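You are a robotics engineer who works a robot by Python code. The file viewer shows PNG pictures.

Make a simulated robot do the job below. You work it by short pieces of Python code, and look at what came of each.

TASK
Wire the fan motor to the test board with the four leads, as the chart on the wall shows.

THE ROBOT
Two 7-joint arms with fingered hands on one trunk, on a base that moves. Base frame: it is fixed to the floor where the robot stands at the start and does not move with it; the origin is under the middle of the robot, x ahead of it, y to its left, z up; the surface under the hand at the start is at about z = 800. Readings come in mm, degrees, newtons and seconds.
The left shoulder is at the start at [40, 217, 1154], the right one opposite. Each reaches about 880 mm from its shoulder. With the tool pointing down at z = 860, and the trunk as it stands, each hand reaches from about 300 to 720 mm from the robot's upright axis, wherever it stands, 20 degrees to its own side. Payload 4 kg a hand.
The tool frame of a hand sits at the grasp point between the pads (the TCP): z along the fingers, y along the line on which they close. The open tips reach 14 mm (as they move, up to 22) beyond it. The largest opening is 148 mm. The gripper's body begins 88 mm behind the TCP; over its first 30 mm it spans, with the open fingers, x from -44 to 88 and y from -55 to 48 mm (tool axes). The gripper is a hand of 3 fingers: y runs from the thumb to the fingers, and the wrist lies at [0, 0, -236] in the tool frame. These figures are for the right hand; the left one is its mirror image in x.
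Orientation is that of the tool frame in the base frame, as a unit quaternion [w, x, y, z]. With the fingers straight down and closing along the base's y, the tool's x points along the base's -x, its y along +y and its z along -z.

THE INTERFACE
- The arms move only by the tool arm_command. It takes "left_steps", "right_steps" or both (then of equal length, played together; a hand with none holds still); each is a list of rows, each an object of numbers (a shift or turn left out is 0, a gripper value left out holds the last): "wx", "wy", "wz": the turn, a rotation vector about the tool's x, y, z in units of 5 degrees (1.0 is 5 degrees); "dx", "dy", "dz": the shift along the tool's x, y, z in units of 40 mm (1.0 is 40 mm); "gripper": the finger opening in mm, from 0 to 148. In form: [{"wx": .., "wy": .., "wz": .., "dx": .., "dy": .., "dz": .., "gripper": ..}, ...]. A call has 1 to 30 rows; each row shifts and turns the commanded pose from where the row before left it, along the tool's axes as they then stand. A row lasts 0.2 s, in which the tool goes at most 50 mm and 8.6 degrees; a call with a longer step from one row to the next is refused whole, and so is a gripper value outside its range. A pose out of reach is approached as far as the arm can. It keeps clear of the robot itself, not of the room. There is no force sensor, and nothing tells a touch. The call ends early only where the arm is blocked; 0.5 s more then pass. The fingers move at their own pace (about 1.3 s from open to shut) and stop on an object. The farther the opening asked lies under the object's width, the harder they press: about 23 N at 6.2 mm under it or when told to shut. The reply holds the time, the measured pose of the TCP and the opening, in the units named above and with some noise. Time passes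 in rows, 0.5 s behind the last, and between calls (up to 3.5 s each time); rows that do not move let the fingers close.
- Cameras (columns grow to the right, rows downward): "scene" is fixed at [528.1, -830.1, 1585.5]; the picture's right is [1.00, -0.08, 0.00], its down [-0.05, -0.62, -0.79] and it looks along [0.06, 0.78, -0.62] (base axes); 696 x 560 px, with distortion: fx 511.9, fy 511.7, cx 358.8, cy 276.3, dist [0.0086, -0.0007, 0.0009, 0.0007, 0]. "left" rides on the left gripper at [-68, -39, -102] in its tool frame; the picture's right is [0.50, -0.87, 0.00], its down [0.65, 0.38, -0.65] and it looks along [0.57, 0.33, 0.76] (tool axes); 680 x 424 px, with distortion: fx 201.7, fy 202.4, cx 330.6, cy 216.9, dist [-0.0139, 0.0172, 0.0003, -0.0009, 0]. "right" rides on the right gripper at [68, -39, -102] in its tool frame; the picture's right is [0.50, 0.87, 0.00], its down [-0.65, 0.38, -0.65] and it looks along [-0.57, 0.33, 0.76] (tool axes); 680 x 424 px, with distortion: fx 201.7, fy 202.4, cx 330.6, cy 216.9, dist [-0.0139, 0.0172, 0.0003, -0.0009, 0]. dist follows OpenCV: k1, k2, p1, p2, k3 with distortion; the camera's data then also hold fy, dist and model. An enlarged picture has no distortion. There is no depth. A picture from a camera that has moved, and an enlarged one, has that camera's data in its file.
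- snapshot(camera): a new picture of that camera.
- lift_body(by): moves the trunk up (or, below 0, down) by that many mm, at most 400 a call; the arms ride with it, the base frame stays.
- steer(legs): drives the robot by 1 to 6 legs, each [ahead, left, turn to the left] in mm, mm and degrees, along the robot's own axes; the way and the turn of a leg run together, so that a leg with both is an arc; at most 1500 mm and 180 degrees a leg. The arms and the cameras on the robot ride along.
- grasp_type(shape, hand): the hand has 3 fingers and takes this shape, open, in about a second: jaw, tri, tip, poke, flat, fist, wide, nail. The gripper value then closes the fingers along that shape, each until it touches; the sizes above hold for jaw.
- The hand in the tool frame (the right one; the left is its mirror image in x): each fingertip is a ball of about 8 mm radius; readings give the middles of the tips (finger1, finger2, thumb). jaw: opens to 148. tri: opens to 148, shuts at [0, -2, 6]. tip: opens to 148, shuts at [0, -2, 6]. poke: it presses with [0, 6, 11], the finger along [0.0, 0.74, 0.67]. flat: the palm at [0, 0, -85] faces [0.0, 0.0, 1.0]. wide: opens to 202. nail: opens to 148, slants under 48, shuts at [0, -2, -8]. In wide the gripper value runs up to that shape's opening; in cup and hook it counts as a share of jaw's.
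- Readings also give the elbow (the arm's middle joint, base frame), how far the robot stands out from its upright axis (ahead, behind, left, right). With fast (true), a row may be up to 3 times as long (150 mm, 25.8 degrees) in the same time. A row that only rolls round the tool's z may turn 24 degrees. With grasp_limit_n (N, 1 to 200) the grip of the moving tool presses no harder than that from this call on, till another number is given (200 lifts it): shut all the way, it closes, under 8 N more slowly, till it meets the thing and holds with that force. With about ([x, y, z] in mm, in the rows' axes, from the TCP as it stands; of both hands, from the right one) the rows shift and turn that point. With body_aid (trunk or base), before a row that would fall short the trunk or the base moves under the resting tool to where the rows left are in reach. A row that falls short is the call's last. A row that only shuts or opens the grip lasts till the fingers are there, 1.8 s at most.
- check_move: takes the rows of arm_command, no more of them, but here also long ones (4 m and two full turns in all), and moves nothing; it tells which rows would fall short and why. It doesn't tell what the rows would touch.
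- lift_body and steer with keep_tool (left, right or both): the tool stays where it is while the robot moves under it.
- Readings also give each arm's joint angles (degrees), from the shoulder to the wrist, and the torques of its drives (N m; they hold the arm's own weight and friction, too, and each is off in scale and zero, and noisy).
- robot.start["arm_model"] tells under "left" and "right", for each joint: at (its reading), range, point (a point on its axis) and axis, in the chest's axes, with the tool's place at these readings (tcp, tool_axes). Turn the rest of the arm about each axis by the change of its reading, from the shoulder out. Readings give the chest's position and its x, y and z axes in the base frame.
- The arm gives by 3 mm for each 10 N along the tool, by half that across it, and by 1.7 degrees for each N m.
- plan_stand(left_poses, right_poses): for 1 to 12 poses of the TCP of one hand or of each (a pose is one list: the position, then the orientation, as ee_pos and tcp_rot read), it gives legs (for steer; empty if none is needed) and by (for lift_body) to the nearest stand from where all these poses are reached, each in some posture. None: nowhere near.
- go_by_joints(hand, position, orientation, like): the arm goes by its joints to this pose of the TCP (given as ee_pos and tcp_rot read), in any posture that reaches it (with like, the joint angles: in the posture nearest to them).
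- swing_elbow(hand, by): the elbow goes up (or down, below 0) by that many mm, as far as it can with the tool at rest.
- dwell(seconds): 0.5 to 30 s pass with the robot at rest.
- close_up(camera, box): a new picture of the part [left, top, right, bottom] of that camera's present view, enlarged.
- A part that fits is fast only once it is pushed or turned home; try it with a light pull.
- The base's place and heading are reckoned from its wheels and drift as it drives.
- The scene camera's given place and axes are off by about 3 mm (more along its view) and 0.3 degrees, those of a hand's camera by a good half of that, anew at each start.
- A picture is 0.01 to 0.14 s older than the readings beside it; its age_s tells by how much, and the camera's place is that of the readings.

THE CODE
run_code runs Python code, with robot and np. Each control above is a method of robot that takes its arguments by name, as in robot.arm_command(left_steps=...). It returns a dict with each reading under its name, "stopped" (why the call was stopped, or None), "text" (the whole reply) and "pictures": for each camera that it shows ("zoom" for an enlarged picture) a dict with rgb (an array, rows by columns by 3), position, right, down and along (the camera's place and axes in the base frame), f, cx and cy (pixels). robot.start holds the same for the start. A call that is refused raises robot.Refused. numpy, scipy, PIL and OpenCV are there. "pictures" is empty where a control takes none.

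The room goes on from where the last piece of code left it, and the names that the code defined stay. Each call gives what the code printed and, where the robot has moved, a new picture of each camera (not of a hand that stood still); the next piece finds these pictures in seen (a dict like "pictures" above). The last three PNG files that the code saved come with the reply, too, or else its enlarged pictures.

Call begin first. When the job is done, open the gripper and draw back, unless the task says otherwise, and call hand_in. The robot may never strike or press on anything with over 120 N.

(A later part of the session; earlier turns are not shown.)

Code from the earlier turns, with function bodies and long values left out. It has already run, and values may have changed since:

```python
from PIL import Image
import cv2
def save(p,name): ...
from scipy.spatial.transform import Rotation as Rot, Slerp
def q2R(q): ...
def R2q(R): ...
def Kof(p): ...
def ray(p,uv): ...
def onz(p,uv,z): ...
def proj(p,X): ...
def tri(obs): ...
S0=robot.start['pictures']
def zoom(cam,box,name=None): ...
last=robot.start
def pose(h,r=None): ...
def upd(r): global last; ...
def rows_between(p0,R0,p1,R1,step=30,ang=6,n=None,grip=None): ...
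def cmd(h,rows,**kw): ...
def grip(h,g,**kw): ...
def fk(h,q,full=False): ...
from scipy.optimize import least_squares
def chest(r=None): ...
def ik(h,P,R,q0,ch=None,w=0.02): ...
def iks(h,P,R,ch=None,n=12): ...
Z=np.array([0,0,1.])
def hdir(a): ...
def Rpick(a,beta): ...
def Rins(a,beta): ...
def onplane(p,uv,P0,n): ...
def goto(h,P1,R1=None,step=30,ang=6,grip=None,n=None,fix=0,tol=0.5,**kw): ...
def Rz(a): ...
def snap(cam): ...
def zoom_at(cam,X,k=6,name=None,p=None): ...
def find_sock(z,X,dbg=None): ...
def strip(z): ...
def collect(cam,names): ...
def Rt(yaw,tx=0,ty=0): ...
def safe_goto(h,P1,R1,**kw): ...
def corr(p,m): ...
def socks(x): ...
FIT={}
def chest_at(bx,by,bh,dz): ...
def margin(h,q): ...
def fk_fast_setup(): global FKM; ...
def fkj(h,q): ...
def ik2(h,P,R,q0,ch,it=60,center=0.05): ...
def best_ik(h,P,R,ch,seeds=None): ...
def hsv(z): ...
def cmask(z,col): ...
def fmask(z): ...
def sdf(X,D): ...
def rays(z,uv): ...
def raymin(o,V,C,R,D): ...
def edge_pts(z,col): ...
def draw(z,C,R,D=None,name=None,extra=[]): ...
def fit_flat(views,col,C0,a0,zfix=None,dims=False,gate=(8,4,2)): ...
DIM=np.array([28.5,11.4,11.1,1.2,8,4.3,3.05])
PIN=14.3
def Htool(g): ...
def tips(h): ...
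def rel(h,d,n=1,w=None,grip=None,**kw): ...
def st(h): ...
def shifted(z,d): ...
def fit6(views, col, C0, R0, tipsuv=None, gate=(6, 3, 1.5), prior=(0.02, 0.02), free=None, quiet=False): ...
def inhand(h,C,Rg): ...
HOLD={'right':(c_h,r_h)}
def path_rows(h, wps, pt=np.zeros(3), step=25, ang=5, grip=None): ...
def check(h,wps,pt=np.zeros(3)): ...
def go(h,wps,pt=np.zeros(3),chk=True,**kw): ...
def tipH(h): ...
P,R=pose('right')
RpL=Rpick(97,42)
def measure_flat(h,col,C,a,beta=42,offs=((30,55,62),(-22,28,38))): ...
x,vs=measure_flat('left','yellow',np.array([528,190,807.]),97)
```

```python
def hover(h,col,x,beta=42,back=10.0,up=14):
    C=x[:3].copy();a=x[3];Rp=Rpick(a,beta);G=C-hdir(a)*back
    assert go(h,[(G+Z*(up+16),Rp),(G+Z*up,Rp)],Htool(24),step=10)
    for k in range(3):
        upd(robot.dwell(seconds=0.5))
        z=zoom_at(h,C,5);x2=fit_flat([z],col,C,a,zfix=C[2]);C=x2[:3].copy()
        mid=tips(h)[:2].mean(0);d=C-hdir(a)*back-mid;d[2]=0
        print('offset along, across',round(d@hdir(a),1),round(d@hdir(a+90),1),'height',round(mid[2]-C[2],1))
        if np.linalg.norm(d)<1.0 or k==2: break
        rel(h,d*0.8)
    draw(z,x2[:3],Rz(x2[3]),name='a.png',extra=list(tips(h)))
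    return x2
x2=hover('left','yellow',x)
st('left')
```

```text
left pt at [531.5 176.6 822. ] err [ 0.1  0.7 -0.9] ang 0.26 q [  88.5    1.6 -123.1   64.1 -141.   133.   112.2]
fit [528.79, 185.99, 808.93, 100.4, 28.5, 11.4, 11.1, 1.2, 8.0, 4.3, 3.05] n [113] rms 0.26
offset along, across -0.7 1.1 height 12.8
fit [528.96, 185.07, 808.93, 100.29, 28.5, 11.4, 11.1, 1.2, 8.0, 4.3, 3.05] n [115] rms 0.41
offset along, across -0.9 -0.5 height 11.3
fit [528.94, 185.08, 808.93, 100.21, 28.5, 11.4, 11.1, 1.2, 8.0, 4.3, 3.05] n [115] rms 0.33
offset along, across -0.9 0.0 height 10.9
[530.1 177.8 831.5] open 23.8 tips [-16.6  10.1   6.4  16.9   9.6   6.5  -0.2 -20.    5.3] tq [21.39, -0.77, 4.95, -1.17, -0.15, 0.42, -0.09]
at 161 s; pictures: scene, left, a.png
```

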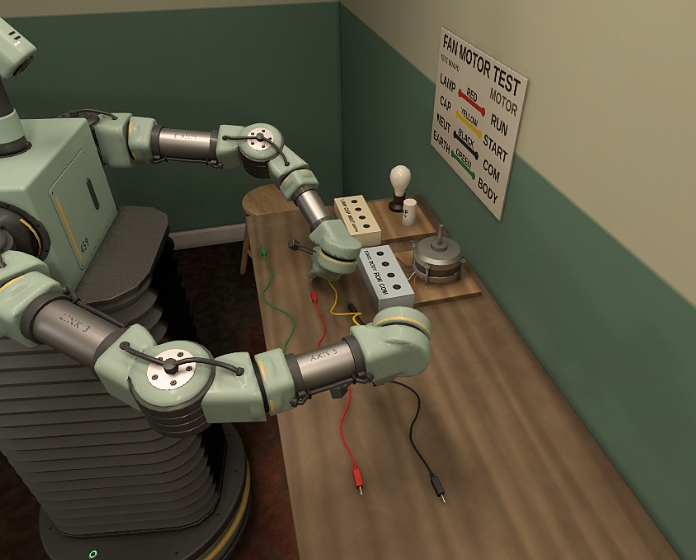

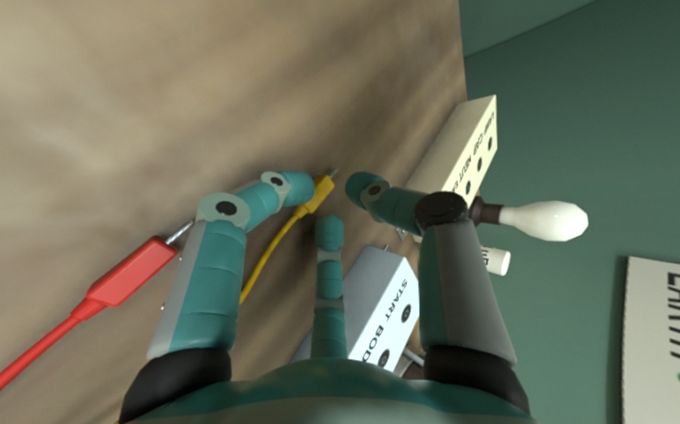

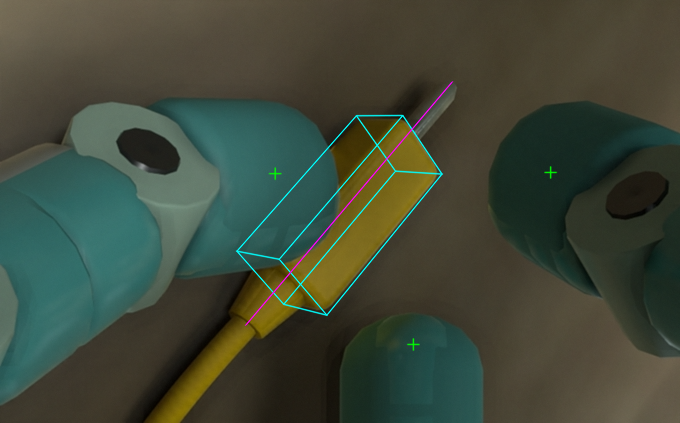

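```python
def crop_big(p,box,k=4): 
    return cv2.resize(p['rgb'][box[1]:box[3],box[0]:box[2]],None,fx=k,fy=k,interpolation=cv2.INTER_CUBIC)
def cap_c(p,uv,r):
    g=cv2.cvtColor(p['rgb'],cv2.COLOR_RGB2HSV)[...,2].astype(float);u,v=uv
    s=cv2.resize(g[v-r:v+r+1,u-r:u+r+1],None,fx=6,fy=6,interpolation=cv2.INTER_CUBIC)
    c=s[s.shape[0]//2-6:s.shape[0]//2+6,s.shape[1]//2-6:s.shape[1]//2+6].mean();hi=np.percentile(s,75)
    n,l=cv2.connectedComponents((s<(c+hi)/2).astype(np.uint8));m=l==l[s.shape[0]//2,s.shape[1]//2]
    yy,xx=np.nonzero(m);return np.array([u-r+(xx.mean()+.5)/6-.5,v-r+(yy.mean()+.5)/6-.5]),m.sum()/36
capsR=[cap_c(S0['right'],uv,r) for uv,r in [((184,138),14),((478,138),14),((490,189),20)]]
capsL=[cap_c(S0['left'],uv,r) for uv,r in [((484,146),14),((175,145),14),((155,201),20)]]
print(capsR,capsL)
def tool_cam(p,h,r):
    P,R=pose(h,r);q=dict(p);q['position']=R.T@(p['position']-P)
    for k in('right','down','along'): q[k]=R.T@p[k]
    return q
tR=tool_cam(S0['right'],'right',robot.start);tL=tool_cam(S0['left'],'left',robot.start)
print(tR['position'],tL['position'])
for off in (9,11):
    pts=[onplane(tR,tuple(capsR[0][0]),np.array([off,0,0.]),np.array([1,0,0.]))]+[onplane(tR,tuple(c[0]),np.array([.5,-.866,0])*off,np.array([.5,-.866,0])) for c in capsR[1:]]
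    print(np.array(pts))
    ptsL=np.array(pts)*[-1,1,1]
    s=least_squares(lambda m:(proj(corr(tL,np.r_[m,0,0,0]),ptsL)-np.array([c[0] for c in capsL])).ravel(),np.zeros(3))
    print(off,s.x,s.fun)
```

```text
[(array([185.5, 137.2]), np.float64(118.11111111111111)), (array([475.5, 138.4]), np.float64(118.41666666666667)), (array([489.7, 188.7]), np.float64(309.5))] [(array([481.2, 145.1]), np.float64(142.05555555555554)), (array([174.9, 144.8]), np.float64(143.97222222222223)), (array([157.2, 201.1]), np.float64(402.6388888888889))]
[  67.5  -39.5 -102.5] [ -67.4  -39.  -103.2]
[[  9.  -78.6 -13.8]
 [ 71.7  31.  -13.7]
 [ 62.1  25.4 -45. ]]
9 [ 1.1 -5.5  4.8] [-0.1 -0.5  0.5  0.3 -0.3  0.2]
[[ 11.  -77.2 -16.8]
 [ 71.6  28.6 -16.7]
 [ 62.3  23.2 -46.9]]
11 [ 1.1 -5.3  4.6] [-0.1 -0.5  0.5  0.3 -0.3  0.2]
at 161 s; pictures: none, as the robot has not moved
```

```python
MOUNT={'right':np.array([0,1.6,-1.9,0,0,0]),'left':np.array([1.1,-3.8,2.8,0,0,0]),'scene':np.zeros(6)}
def zoom(cam,box,name=None):
    p=corr(robot.close_up(camera=cam,box=[int(b) for b in box])['pictures']['zoom'],MOUNT[cam])
    if name: save(p,name)
    return p
def snap(cam): return corr(robot.snapshot(camera=cam)['pictures'][cam],MOUNT[cam])
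c,r=HOLD['right'];HOLD['right']=(c+[0,0,-2.5],r)
x=fit_flat([corr(v,MOUNT['left']) for v in vs],'yellow',x[:3],x[3],gate=(12,8,4,2))
x2=hover('left','yellow',x,back=8.0)
st('left')
```

```text
fit [528.73, 190.14, 806.95, 99.76, 28.5, 11.4, 11.1, 1.2, 8.0, 4.3, 3.05] n [124, 116] rms 0.53
left pt at [531.4 182.5 822.4] err [1.3 0.2 1.5] ang 0.36 q [  88.7    2.5 -123.2   65.3 -140.9  132.7  112.7]
fit [528.12, 190.39, 806.95, 101.04, 28.5, 11.4, 11.1, 1.2, 8.0, 4.3, 3.05] n [115] rms 0.22
offset along, across -0.0 2.0 height 15.1
fit [528.4, 189.81, 806.95, 101.29, 28.5, 11.4, 11.1, 1.2, 8.0, 4.3, 3.05] n [116] rms 0.38
offset along, across -1.2 -1.0 height 16.2
fit [529.19, 190.31, 806.95, 100.93, 28.5, 11.4, 11.1, 1.2, 8.0, 4.3, 3.05] n [117] rms 0.37
offset along, across 1.4 -0.1 height 15.7
[530.2 182.8 834.3] open 23.8 tips [-16.6  10.1   6.4  16.9   9.6   6.5  -0.2 -20.    5.3] tq [21.08, -0.73, 5.07, -0.63, -0.18, 0.38, -0.17]
at 165 s; pictures: scene, left, a.png
```

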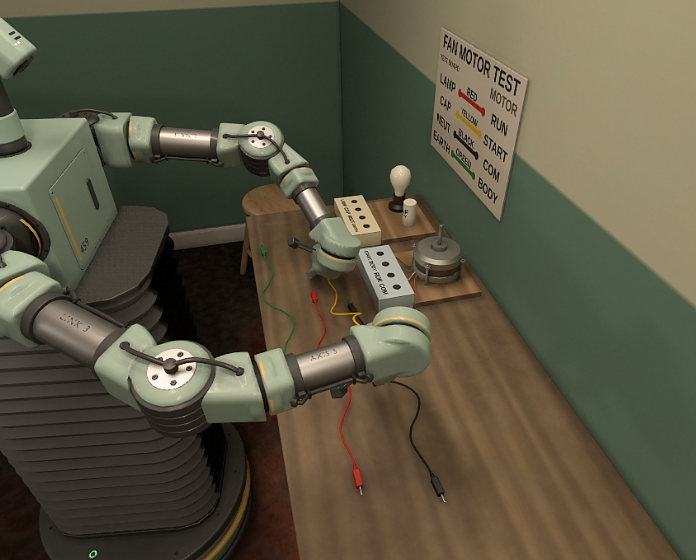

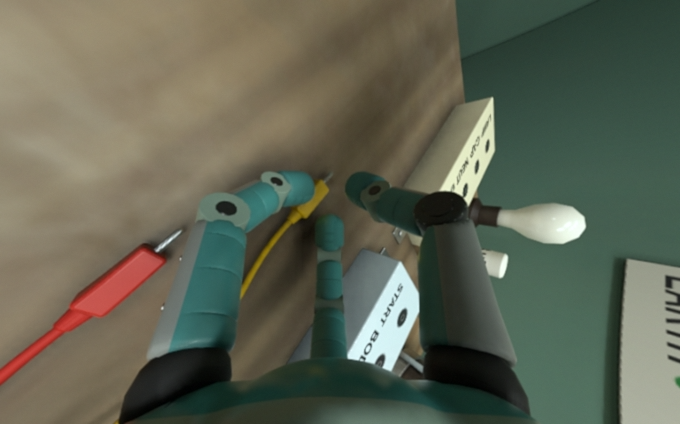

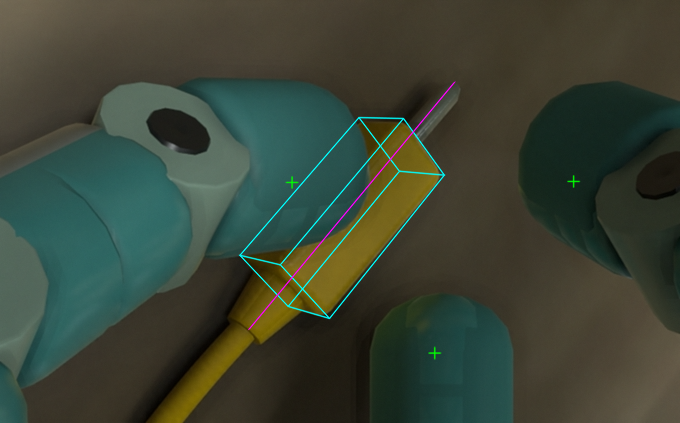

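```python
def touch_and_grasp(h,col,x2,lift=28):
    C=x2[:3];y0=np.array(last[h+'_fingertips'])[:2,1].mean()
    hgt=tips(h)[:2,2].mean()-C[2]
    rel(h,[0,0,-(hgt-5)],n=3);st(h);tot=0
    for i in range(8):
        dy=y0-np.array(last[h+'_fingertips'])[:2,1].mean()
        if dy>3.0: break
        s=2.5 if dy<1.5 else 1.5
        rel(h,[0,0,-s]);tot+=s;st(h)
        if tot>=11: break
    print('pressed',tot,'tips',tips(h)[:2].round(1).tolist())
    z=zoom_at(h,C,5,'a.png')
    grip(h,0,grasp_limit_n=20);st(h)
    upd(robot.dwell(seconds=0.5))
    rel(h,[0,0,lift],n=6);st(h)
    P,R=pose(h);return zoom_at(h,P+R@[0,5,10],5,'b.png')
zL=touch_and_grasp('left','yellow',x2)
```

```text
[530.4 183.5 823.7] open 23.8 tips [-16.6  10.1   6.4  16.9   9.6   6.5  -0.2 -20.    5.3] tq [20.85, -1.67, 4.86, -1.37, -0.24, 0.32, -0.07]
[532.  183.7 820.2] open 23.8 tips [-16.6  10.1   6.4  16.9   9.6   6.5  -0.2 -20.    5.3] tq [20.81, -1.5, 4.5, -1.28, -0.26, 0.35, -0.13]
[530.3 182.7 819.2] open 24.0 tips [-17.5   8.8   6.2  16.5   9.1   6.5  -0.2 -20.    5.3] tq [19.28, -0.71, 4.5, -0.39, -0.03, 0.26, -0.09]
[530.6 183.7 817.5] open 25.2 tips [-17.1   7.9   5.3  16.6   7.6   4.9  -0.2 -20.    5.3] tq [16.83, -1.94, 4.09, -0.59, 0.36, 0.03, -0.27]
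[530.8 183.7 817.7] open 24.4 tips [-17.1   7.9   5.3  16.6   7.6   4.9  -0.2 -20.    5.3] tq [15.02, -1.36, 3.94, -0.39, 0.51, -0.31, -0.2]
[530.8 183.8 817.8] open 24.8 tips [-16.7   7.7   6.4  16.6   7.6   4.9  -0.2 -20.    5.3] tq [12.75, -1.78, 4.27, -0.69, 0.56, -0.92, -0.18]
[530.7 183.8 818. ] open 24.2 tips [-17.    8.3   5.7  16.8   8.    6.3  -0.2 -20.    5.3] tq [11.17, -1.01, 3.92, 0.68, 1.03, -0.89, -0.05]
pressed 12.0 tips [[514.3, 179.6, 807.9], [547.5, 186.0, 808.0]]
[530.  183.6 813.2] open 10.0 tips [-11.3   1.6   3.7  10.7   2.4   4.4  -0.3  -9.2   4.5] tq [16.86, -0.9, 4.08, -0.56, 0.27, -0.01, -0.18]
[530.2 185.  839.1] open 8.5 tips [-11.4   3.1   5.4  11.3   3.2   5.4   0.3  -5.5   2.9] tq [21.6, -1.55, 4.78, -1.19, -0.1, 0.49, -0.17]
at 174 s; pictures: scene, left, a.png, b.png
```

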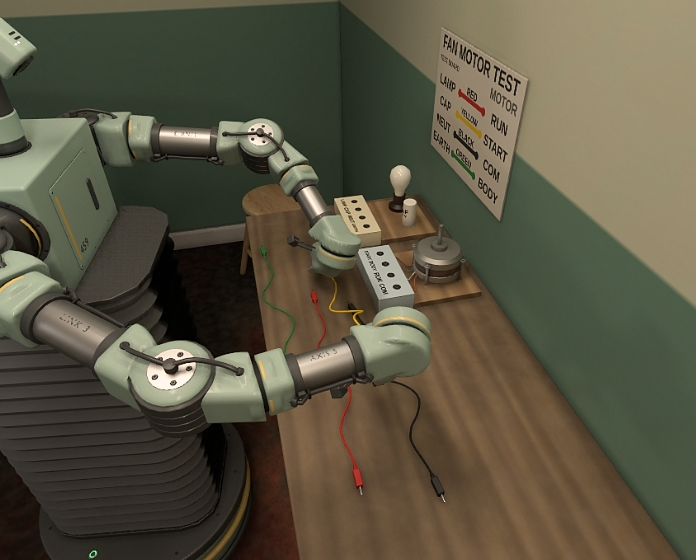

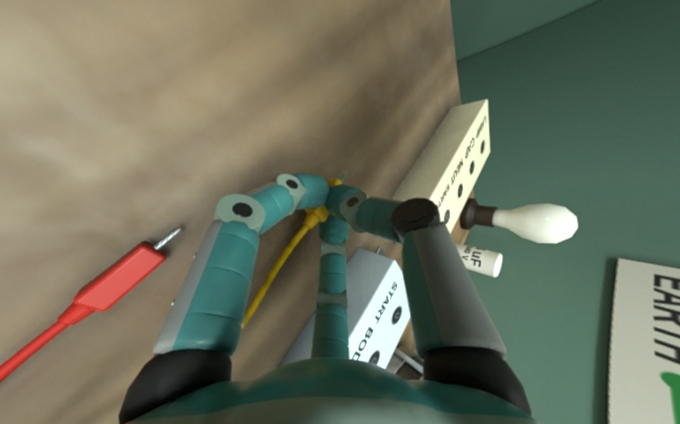

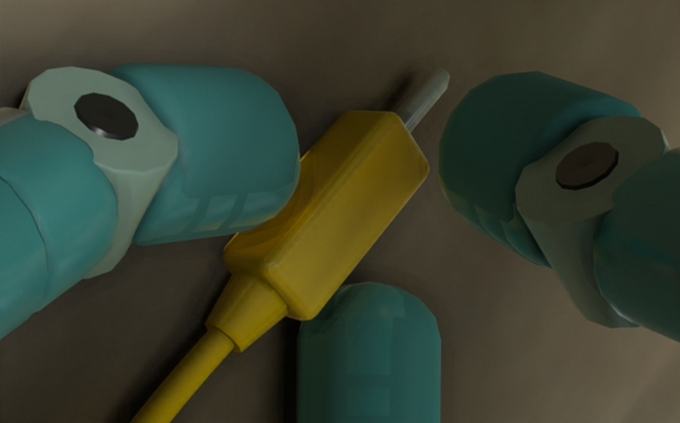

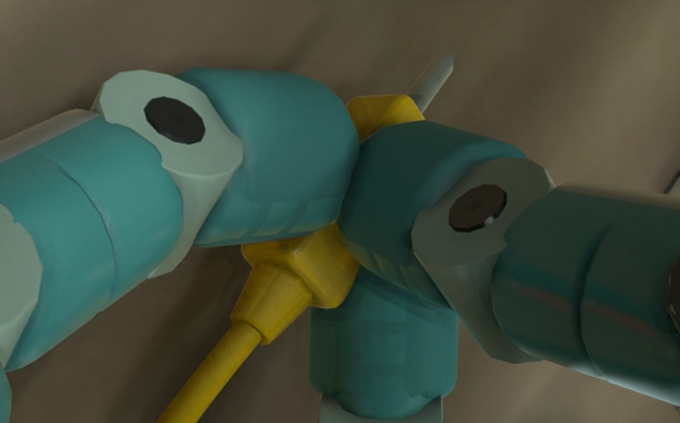

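```python
P,R=pose('left')
c,r=HOLD['right'];M=np.diag([-1,1,1]);r2=M@r@np.diag([1,-1,1])
Cg,Rg,offs=fit6([zL],'yellow',P+R@(M@c),R@r2,[(446,64)],prior=(0.3,0.05))
HOLD['left']=inhand('left',Cg,Rg);draw(zL,Cg,Rg,name='b.png')
go('left',[([530,205,875],R),([530,215,890],Rins(-80,38.5))],tipH('left'))
for n,uv in dict(cart1=(358,243),cart2=(398,238),box1=(326,223),box2=(352,218),stool1=(260,172),stool2=(212,150),stool3=(232,222)).items(): print(n,onz(S0['left'],uv,0))
for by in (100,175,250,325):
    ch=chest_at(-by*0.175+20,by,10,0);s='by %d '%by
    for h,S,es,seed in [('right',[667,193,885],(30,50,70,90),last['right_joint angles']),('left',[631,410,885],(-10,-30,-50,-70),last['left_joint angles'])]:
        for e in es:
            q,err,pts=ik2(h,np.array(S,float),Rins(e,38.5),seed,ch);s+=' %s%d:%s'%(h[0],e,'%d'%margin(h,q).min() if err<2 else '-')
    print(s)
```

```text
n [71] rms 0.22 dx [-1.5 -0.8  1.8 -3.5  0.9 -3.5]
in hand: centre [-1.3  3.1 10.2] axis [-0.005, -0.61, 0.793] beta 37.6 top [-0.03, -0.79, -0.61] tip [ -1.5 -14.3  32.8]
left pt at [528.7 213.9 890.4] err [-1.3 -1.1  0.4] ang 0.44 q [ 65.7  55.3 -61.   94.6 -99.9  85.5 107.6]
cart1 [-701.5  728.6    0. ]
cart2 [-818.8  396.8    0. ]
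box1 [-348.9  852.5    0. ]
box2 [-406.7  644.4    0. ]
stool1 [268.6 997.3   0. ]
stool2 [ 531.  1149.1    0. ]
stool3 [  44.5 1509.7    0. ]
by 100  r30:- r50:8 r70:30 r90:38 l-10:2 l-30:19 l-50:53 l-70:37
by 175  r30:- r50:12 r70:38 r90:45 l-10:- l-30:14 l-50:42 l-70:44
by 250  r30:- r50:16 r70:48 r90:41 l-10:- l-30:10 l-50:34 l-70:39
by 325  r30:7 r50:23 r70:58 r90:27 l-10:- l-30:5 l-50:28 l-70:30
at 180 s; pictures: scene, left, b.png
```

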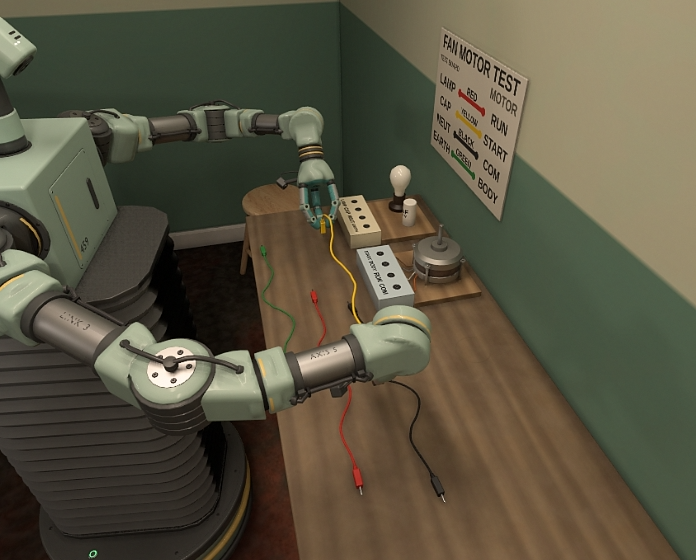

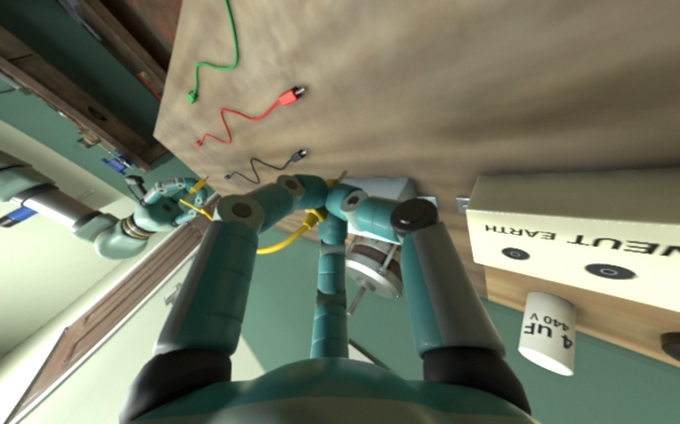

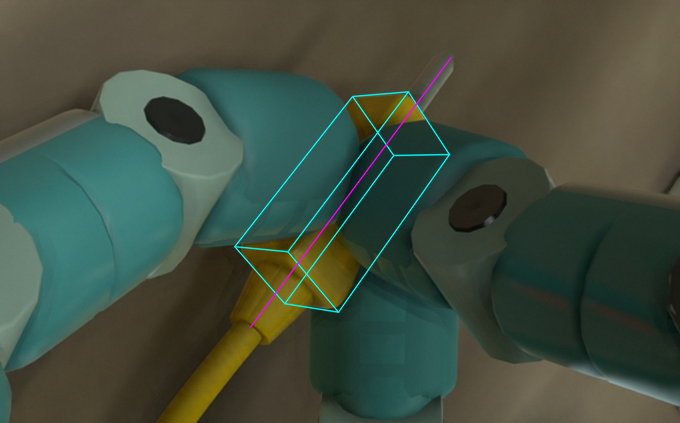

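```python
def both(wl,wr,ptl=np.zeros(3),ptr=np.zeros(3),n=None):
    # one waypoint each, played together
    def nn(h,w,pt):
        P,R=pose(h);return int(max(1,np.ceil(np.linalg.norm(np.array(w[0])-P-R@pt)/25),np.ceil(np.degrees(Rot.from_matrix(R.T@w[1]).magnitude())/5)))
    n=n or max(nn('left',wl,ptl),nn('right',wr,ptr))
    def mk(h,w,pt):
        P0,R0=pose(h);X0=P0+R0@pt;rv=Rot.from_matrix(R0.T@w[1]).as_rotvec();rows=[];Pp,Rq=P0,R0
        for i in range(1,n+1):
            Ri=R0@Rot.from_rotvec(rv*i/n).as_matrix();Pi=X0+(np.array(w[0])-X0)*i/n-Ri@pt
            rows+=rows_between(Pp,Rq,Pi,Ri,n=1);Pp,Rq=Pi,Ri
        return rows
    L,Rr=mk('left',wl,ptl),mk('right',wr,ptr)
    t=robot.check_move(left_steps=L[:30],right_steps=Rr[:30])['text']
    if not t.startswith('every row'): print('NOT OK',t);return False
    for i in range(0,n,30): upd(robot.arm_command(left_steps=L[i:i+30],right_steps=Rr[i:i+30]))
    for h,w,pt in(('left',wl,ptl),('right',wr,ptr)):
        P,R=pose(h);print(h,P+R@pt,'err',P+R@pt-w[0],np.array(last[h+'_joint angles']))
    return True
both(([530,150,960],Rins(-75,38.5)),([530,-220,960],Rins(80,38.5)),tipH('left'),tipH('right'))
r=upd(robot.steer(legs=[[-10,200,10]]));print(r['text'])
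```

```text
left [531.7 151.1 958. ] err [ 1.7  1.1 -2. ] [  73.6   49.7  -60.3  102.1 -106.5   88.3  128. ]
right [ 528.9 -221.6  958.8] err [-1.1 -1.6 -1.2] [ 77.6  57.  -66.1  94.5 -95.8  90.4 108.3]
time_s: 184.5
left_ee_pos: [467.0, 446.5, 992.1]
left_tcp_rot: [0.319, 0.923, 0.205, 0.069]
left_opening: 7.6
left_shape: jaw
left_fingertips: [[-10.8, 2.8, 3.3], [10.1, 2.7, 5.5], [0.3, -5.9, 3.6]]
left_joint angles: [73.6, 49.7, -60.3, 102.1, -106.5, 88.3, 128.0]
left_joint torques: [17.26, 1.25, 7.42, 1.11, 0.24, -0.08, -0.13]
left_elbow: [175.2, 720.4, 1093.0]
right_ee_pos: [531.2, 60.2, 994.7]
right_tcp_rot: [0.0, 0.0, 0.944, 0.33]
right_opening: 8.9
right_shape: jaw
right_fingertips: [[11.2, 4.2, 3.3], [-10.7, 3.5, 4.2], [0.5, -5.3, 2.7]]
right_joint angles: [77.7, 57.1, -66.1, 94.7, -95.8, 90.4, 108.5]
right_joint torques: [16.27, 1.88, 7.17, 0.27, 0.5, -0.24, 0.11]
right_elbow: [316.6, -256.6, 1122.1]
trunk travel left (down, up): [-324.0, 182.0]
robot x, y, heading: [-26.5, 199.5, 10.0]
stands out: [580.0, 276.0, 556.0, 584.0]
chest position: [-22.4, 197.8, 1153.4]
chest axes: [[0.9851, 0.1722, -0.0045], [-0.1722, 0.9851, 0.0008], [0.0046, 0.0, 1.0]]
at 185 s; pictures: scene, right, left
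```

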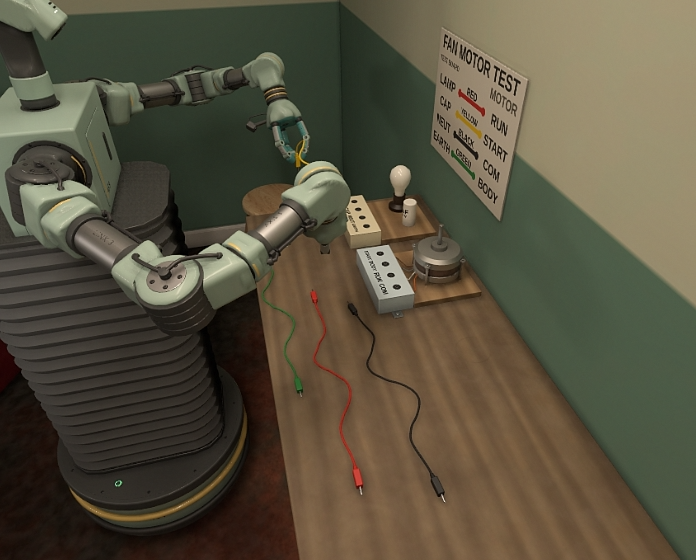

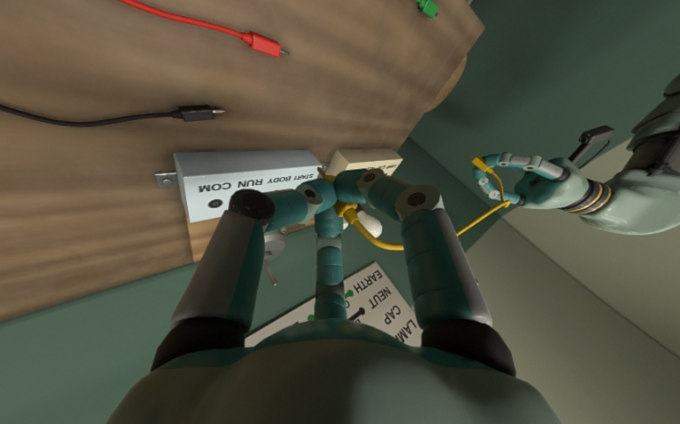

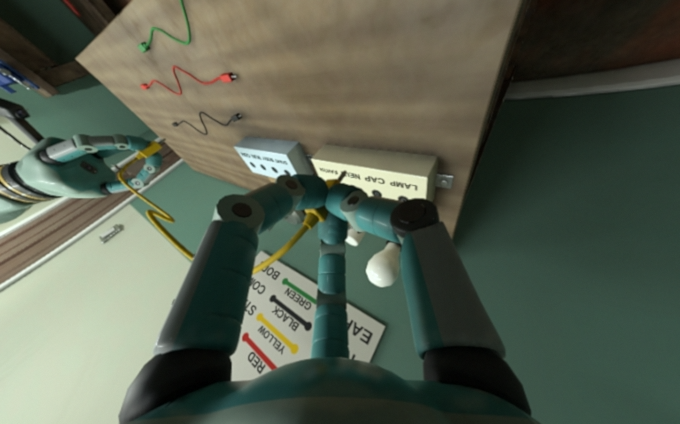

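```python
SL={k:v+[0,0,-4.5] for k,v in socks(FIT['left']).items()};SR={k:v+[0,0,2.5] for k,v in socks(FIT['right']).items()}
def Rvert(h,e):
    c,r=HOLD[h];R0=Rins(e,38.5);ax=R0@r[:,0];v=np.cross(ax,-Z)
    return Rot.from_rotvec(v/np.linalg.norm(v)*np.arcsin(np.linalg.norm(v))).as_matrix()@R0
both(([610,430,900],Rvert('left',-60)),([645,160,900],Rvert('right',75)),tipH('left'),tipH('right'))
upd(robot.dwell(seconds=0.5))
def tipW(h): P,R=pose(h);return P+R@tipH(h)
zRL=zoom_at('right',tipW('left')+Z*15,6,'a.png');zLR=zoom_at('left',tipW('right')+Z*15,6,'b.png')
zs=zoom('scene',[270,60,500,300],'c.png')
```

```text
left [610.  429.8 900.9] err [ 0.  -0.2  0.9] [  75.6   30.9  -65.    66.6 -109.3   84.   114.8]
right [645.3 162.7 903.1] err [0.3 2.7 3.1] [  74.6   39.5  -67.7   79.4 -109.1   75.4  126.4]
at 187 s; pictures: scene, right, left, a.png, b.png, c.png
```

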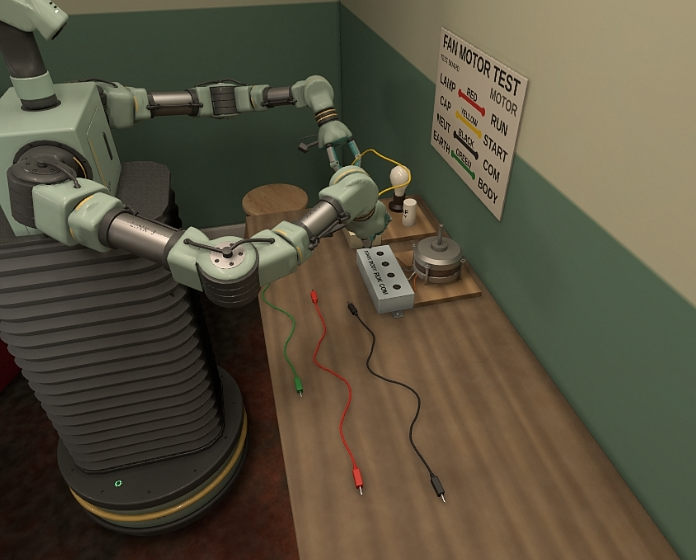

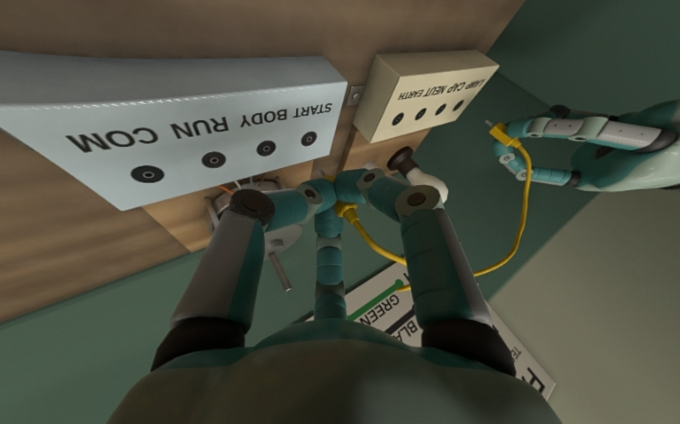

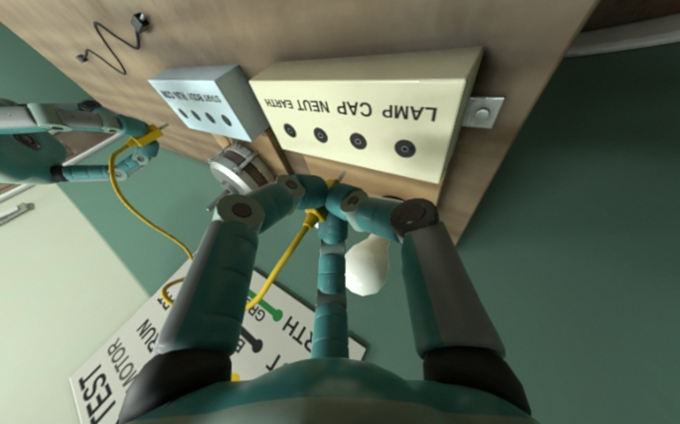

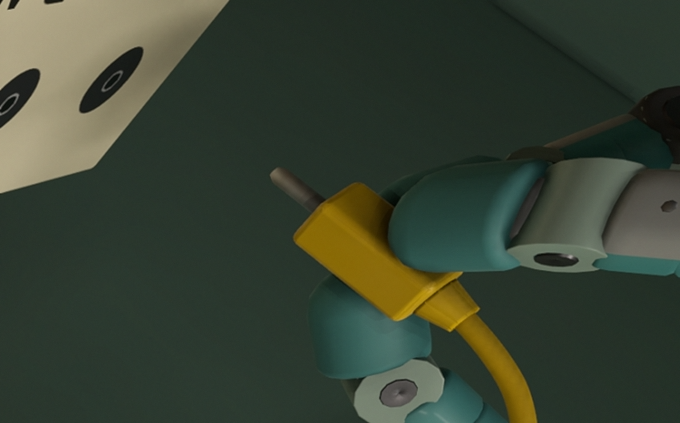

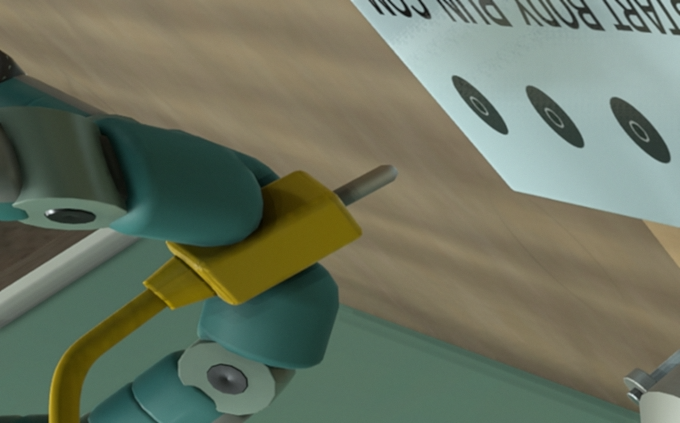

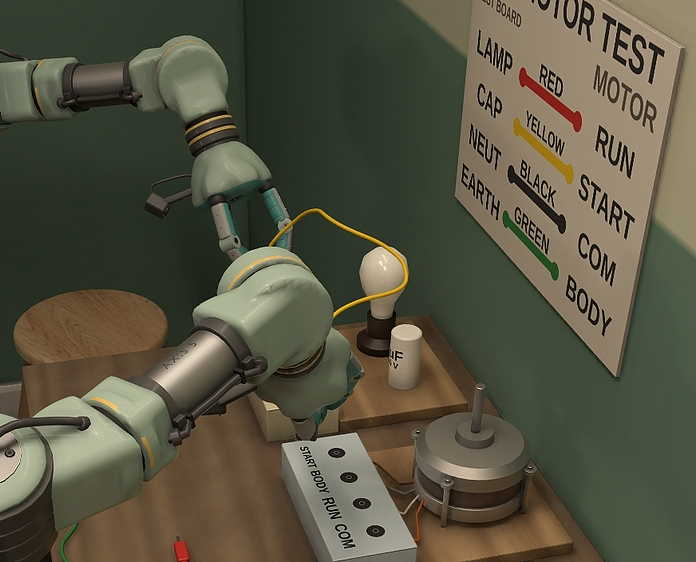

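```python
def plugW(h):
    P,R=pose(h);c,r=HOLD[h];return P+R@c,R@r
def side_by_side(ims,name):
    Hh=max(i.shape[0] for i in ims)
    Image.fromarray(np.concatenate([np.pad(i,((0,Hh-i.shape[0]),(0,0),(0,0))) for i in ims],1)).save(name)
zRR=zoom_at('right',plugW('right')[0],5);zLL=zoom_at('left',plugW('left')[0],5)
side_by_side([draw(zRR,*plugW('right')),draw(zLL,*plugW('left'))],'a.png')
side_by_side([draw(zLR,*plugW('right')),draw(zRL,*plugW('left'))],'b.png')
```

```text
at 187 s; pictures: a.png, b.png
```

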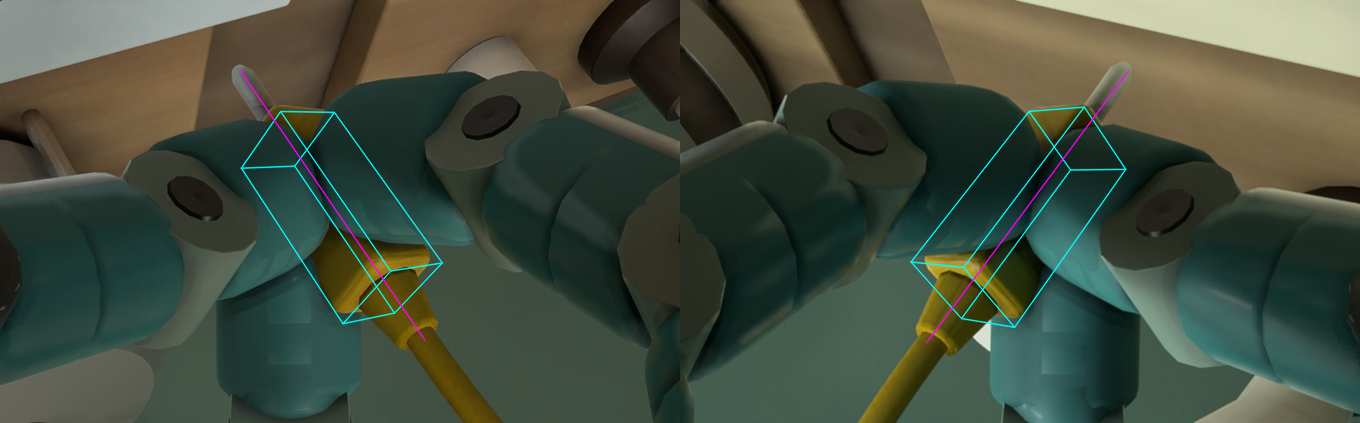

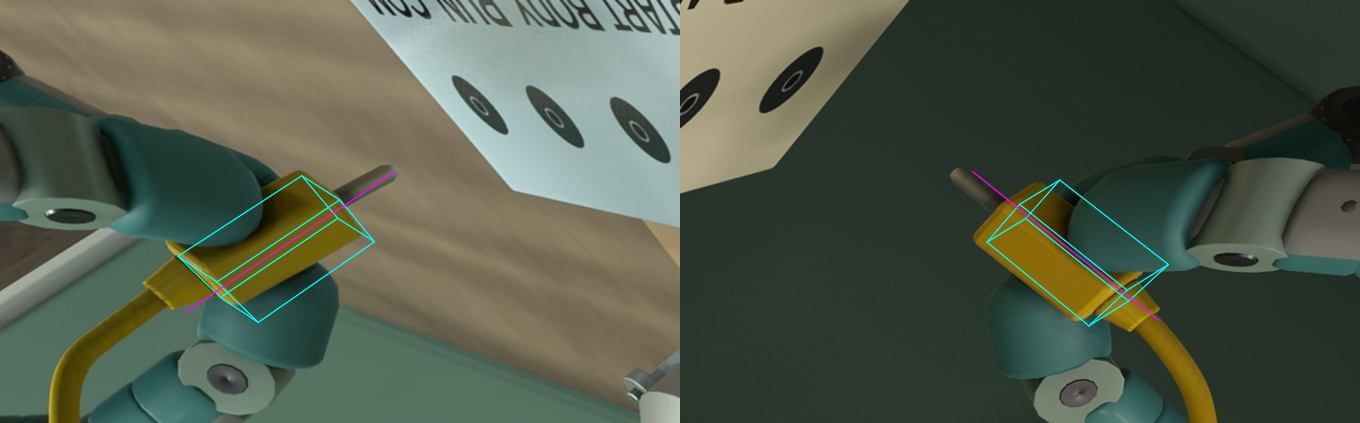

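```python
def refit(h,col,zown,zoth,uv1,uv2,**kw):
    Cg,Rg,offs=fit6([zown,zoth],col,*plugW(h),[uv1,uv2],free=[1],prior=(0.15,0.02),**kw)
    HOLD[h]=inhand(h,Cg,Rg);print('world axis',np.round(Rg[:,0],3).tolist())
    return [draw(zown,Cg,Rg),draw(shifted(zoth,offs[1]),Cg,Rg)]
side_by_side(refit('right','yellow',zRR,zLR,(241,74),(389,173)),'a.png')
side_by_side(refit('left','yellow',zLL,zRL,(1121-680,71),(278,176)),'b.png')
```

```text
n [48, 72] rms 0.49 dx [-1.3 -1.5 -0.5  2.7  2.5  1.4 -0.8  1.6  0.3]
in hand: centre [ 0.5  2.4 11. ] axis [0.043, -0.587, 0.809] beta 36.0 top [0.02, -0.81, -0.59] tip [  1.8 -14.4  34.1]
world axis [0.038, 0.04, -0.999]
n [75, 60] rms 0.50 dx [  4.4  -2.7  -4.7 -12.6   1.2  -0.1   2.6  -3.   -1.6]
in hand: centre [ 1.1  3.8 16.7] axis [-0.002, -0.594, 0.804] beta 36.4 top [-0.24, -0.78, -0.58] tip [  1.1 -13.2  39.6]
world axis [0.016, -0.017, -1.0]
at 187 s; pictures: a.png, b.png
```

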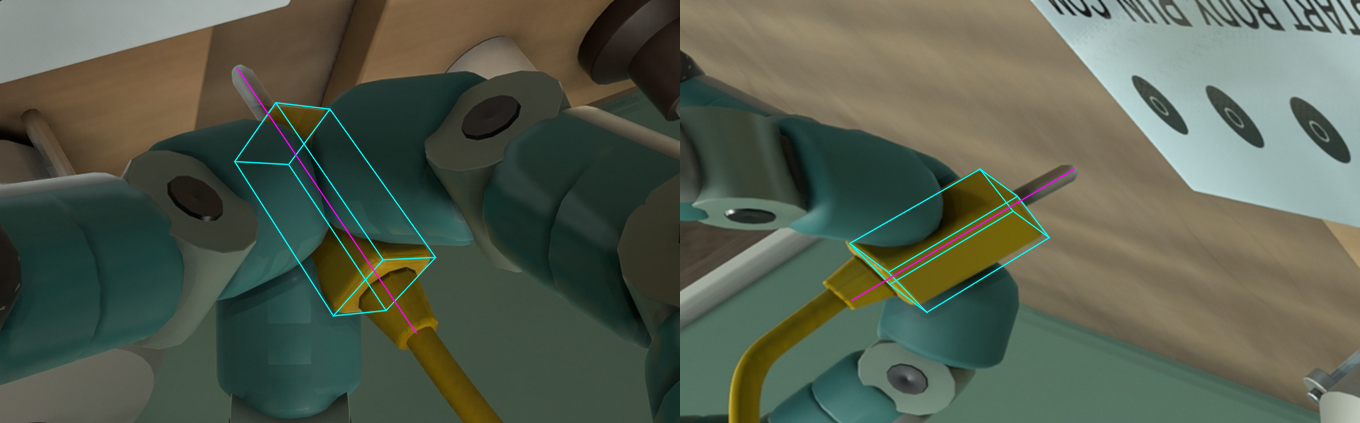

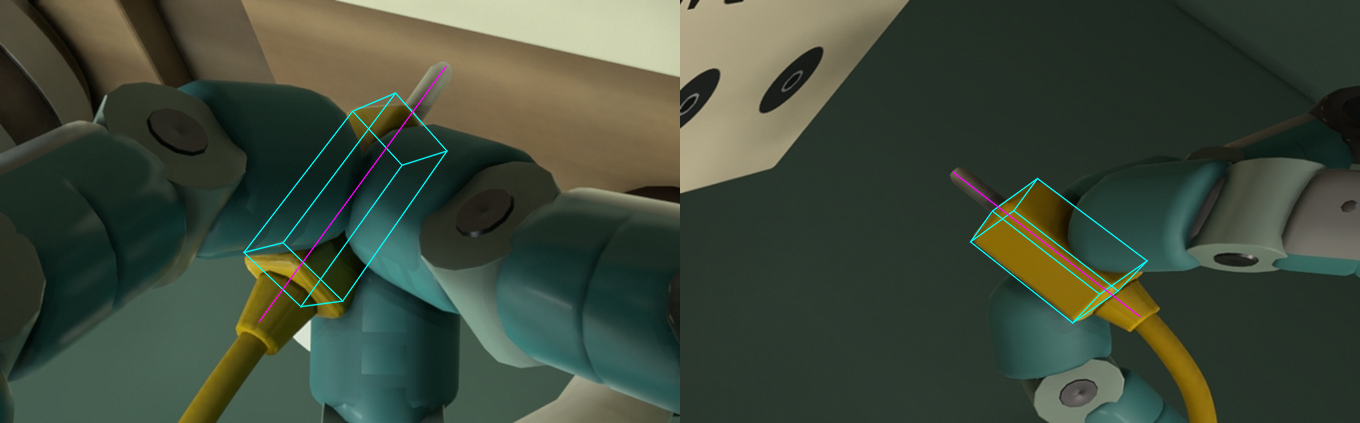

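```python
hh=hsv(zLL);print([hh[v,u].tolist() for u,v in [(335,270),(345,260),(380,120),(280,320),(320,305),(300,60),(500,90)]])
_cm=cmask
def cmask(z,col):
    h,s,v=hsv(z).transpose(2,0,1)
    if col=='yellow': m=(h>=17)&(h<=38)&(s>160)&(v>22)
    if col=='red': m=((h<=7)|(h>=172))&(s>140)&(v>22)
    if col=='green': m=(h>=48)&(h<=72)&(s>110)&(v>18)
    if col=='black': m=(s<75)&(v<90)
    return cv2.morphologyEx(m.astype(np.uint8),cv2.MORPH_OPEN,np.ones((3,3),np.uint8))
def show_edges(z,col):
    im=z['rgb'].copy()
    for u,v in edge_pts(z,col).astype(int): cv2.circle(im,(int(u),int(v)),1,(255,0,255),-1)
    return im
side_by_side([show_edges(zLL,'yellow'),show_edges(zRL,'yellow')],'c.png')
HOLD['left']=(np.array([-1.0,3.1,10.5]),M@HOLD['right'][1]@np.diag([1,-1,1]))
side_by_side(refit('left','yellow',zLL,zRL,(1121-680,71),(278,176)),'b.png')
side_by_side(refit('right','yellow',zRR,zLR,(241,74),(389,173)),'a.png')
```

```text
[[42, 172, 46], [41, 208, 27], [24, 181, 100], [28, 220, 59], [25, 206, 115], [19, 102, 125], [19, 100, 135]]
n [67, 65] rms 0.41 dx [ 0.1 -0.2 -1.2 -6.   0.4 -1.7 -1.8 -2.6  2.1]
in hand: centre [-1.   2.5 11.6] axis [-0.014, -0.583, 0.812] beta 35.7 top [-0.12, -0.81, -0.58] tip [ -1.4 -14.2  34.7]
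world axis [0.011, -0.035, -0.999]
n [46, 64] rms 0.15 dx [-1.8 -1.6  1.  -3.7  1.6  1.2 -1.3 -0.8  1.1]
in hand: centre [1.8 1.5 8.9] axis [0.022, -0.564, 0.826] beta 34.3 top [-0.05, -0.83, -0.56] tip [  2.4 -14.6  32.4]
world axis [0.065, 0.062, -0.996]
at 187 s; pictures: c.png, b.png, a.png
```

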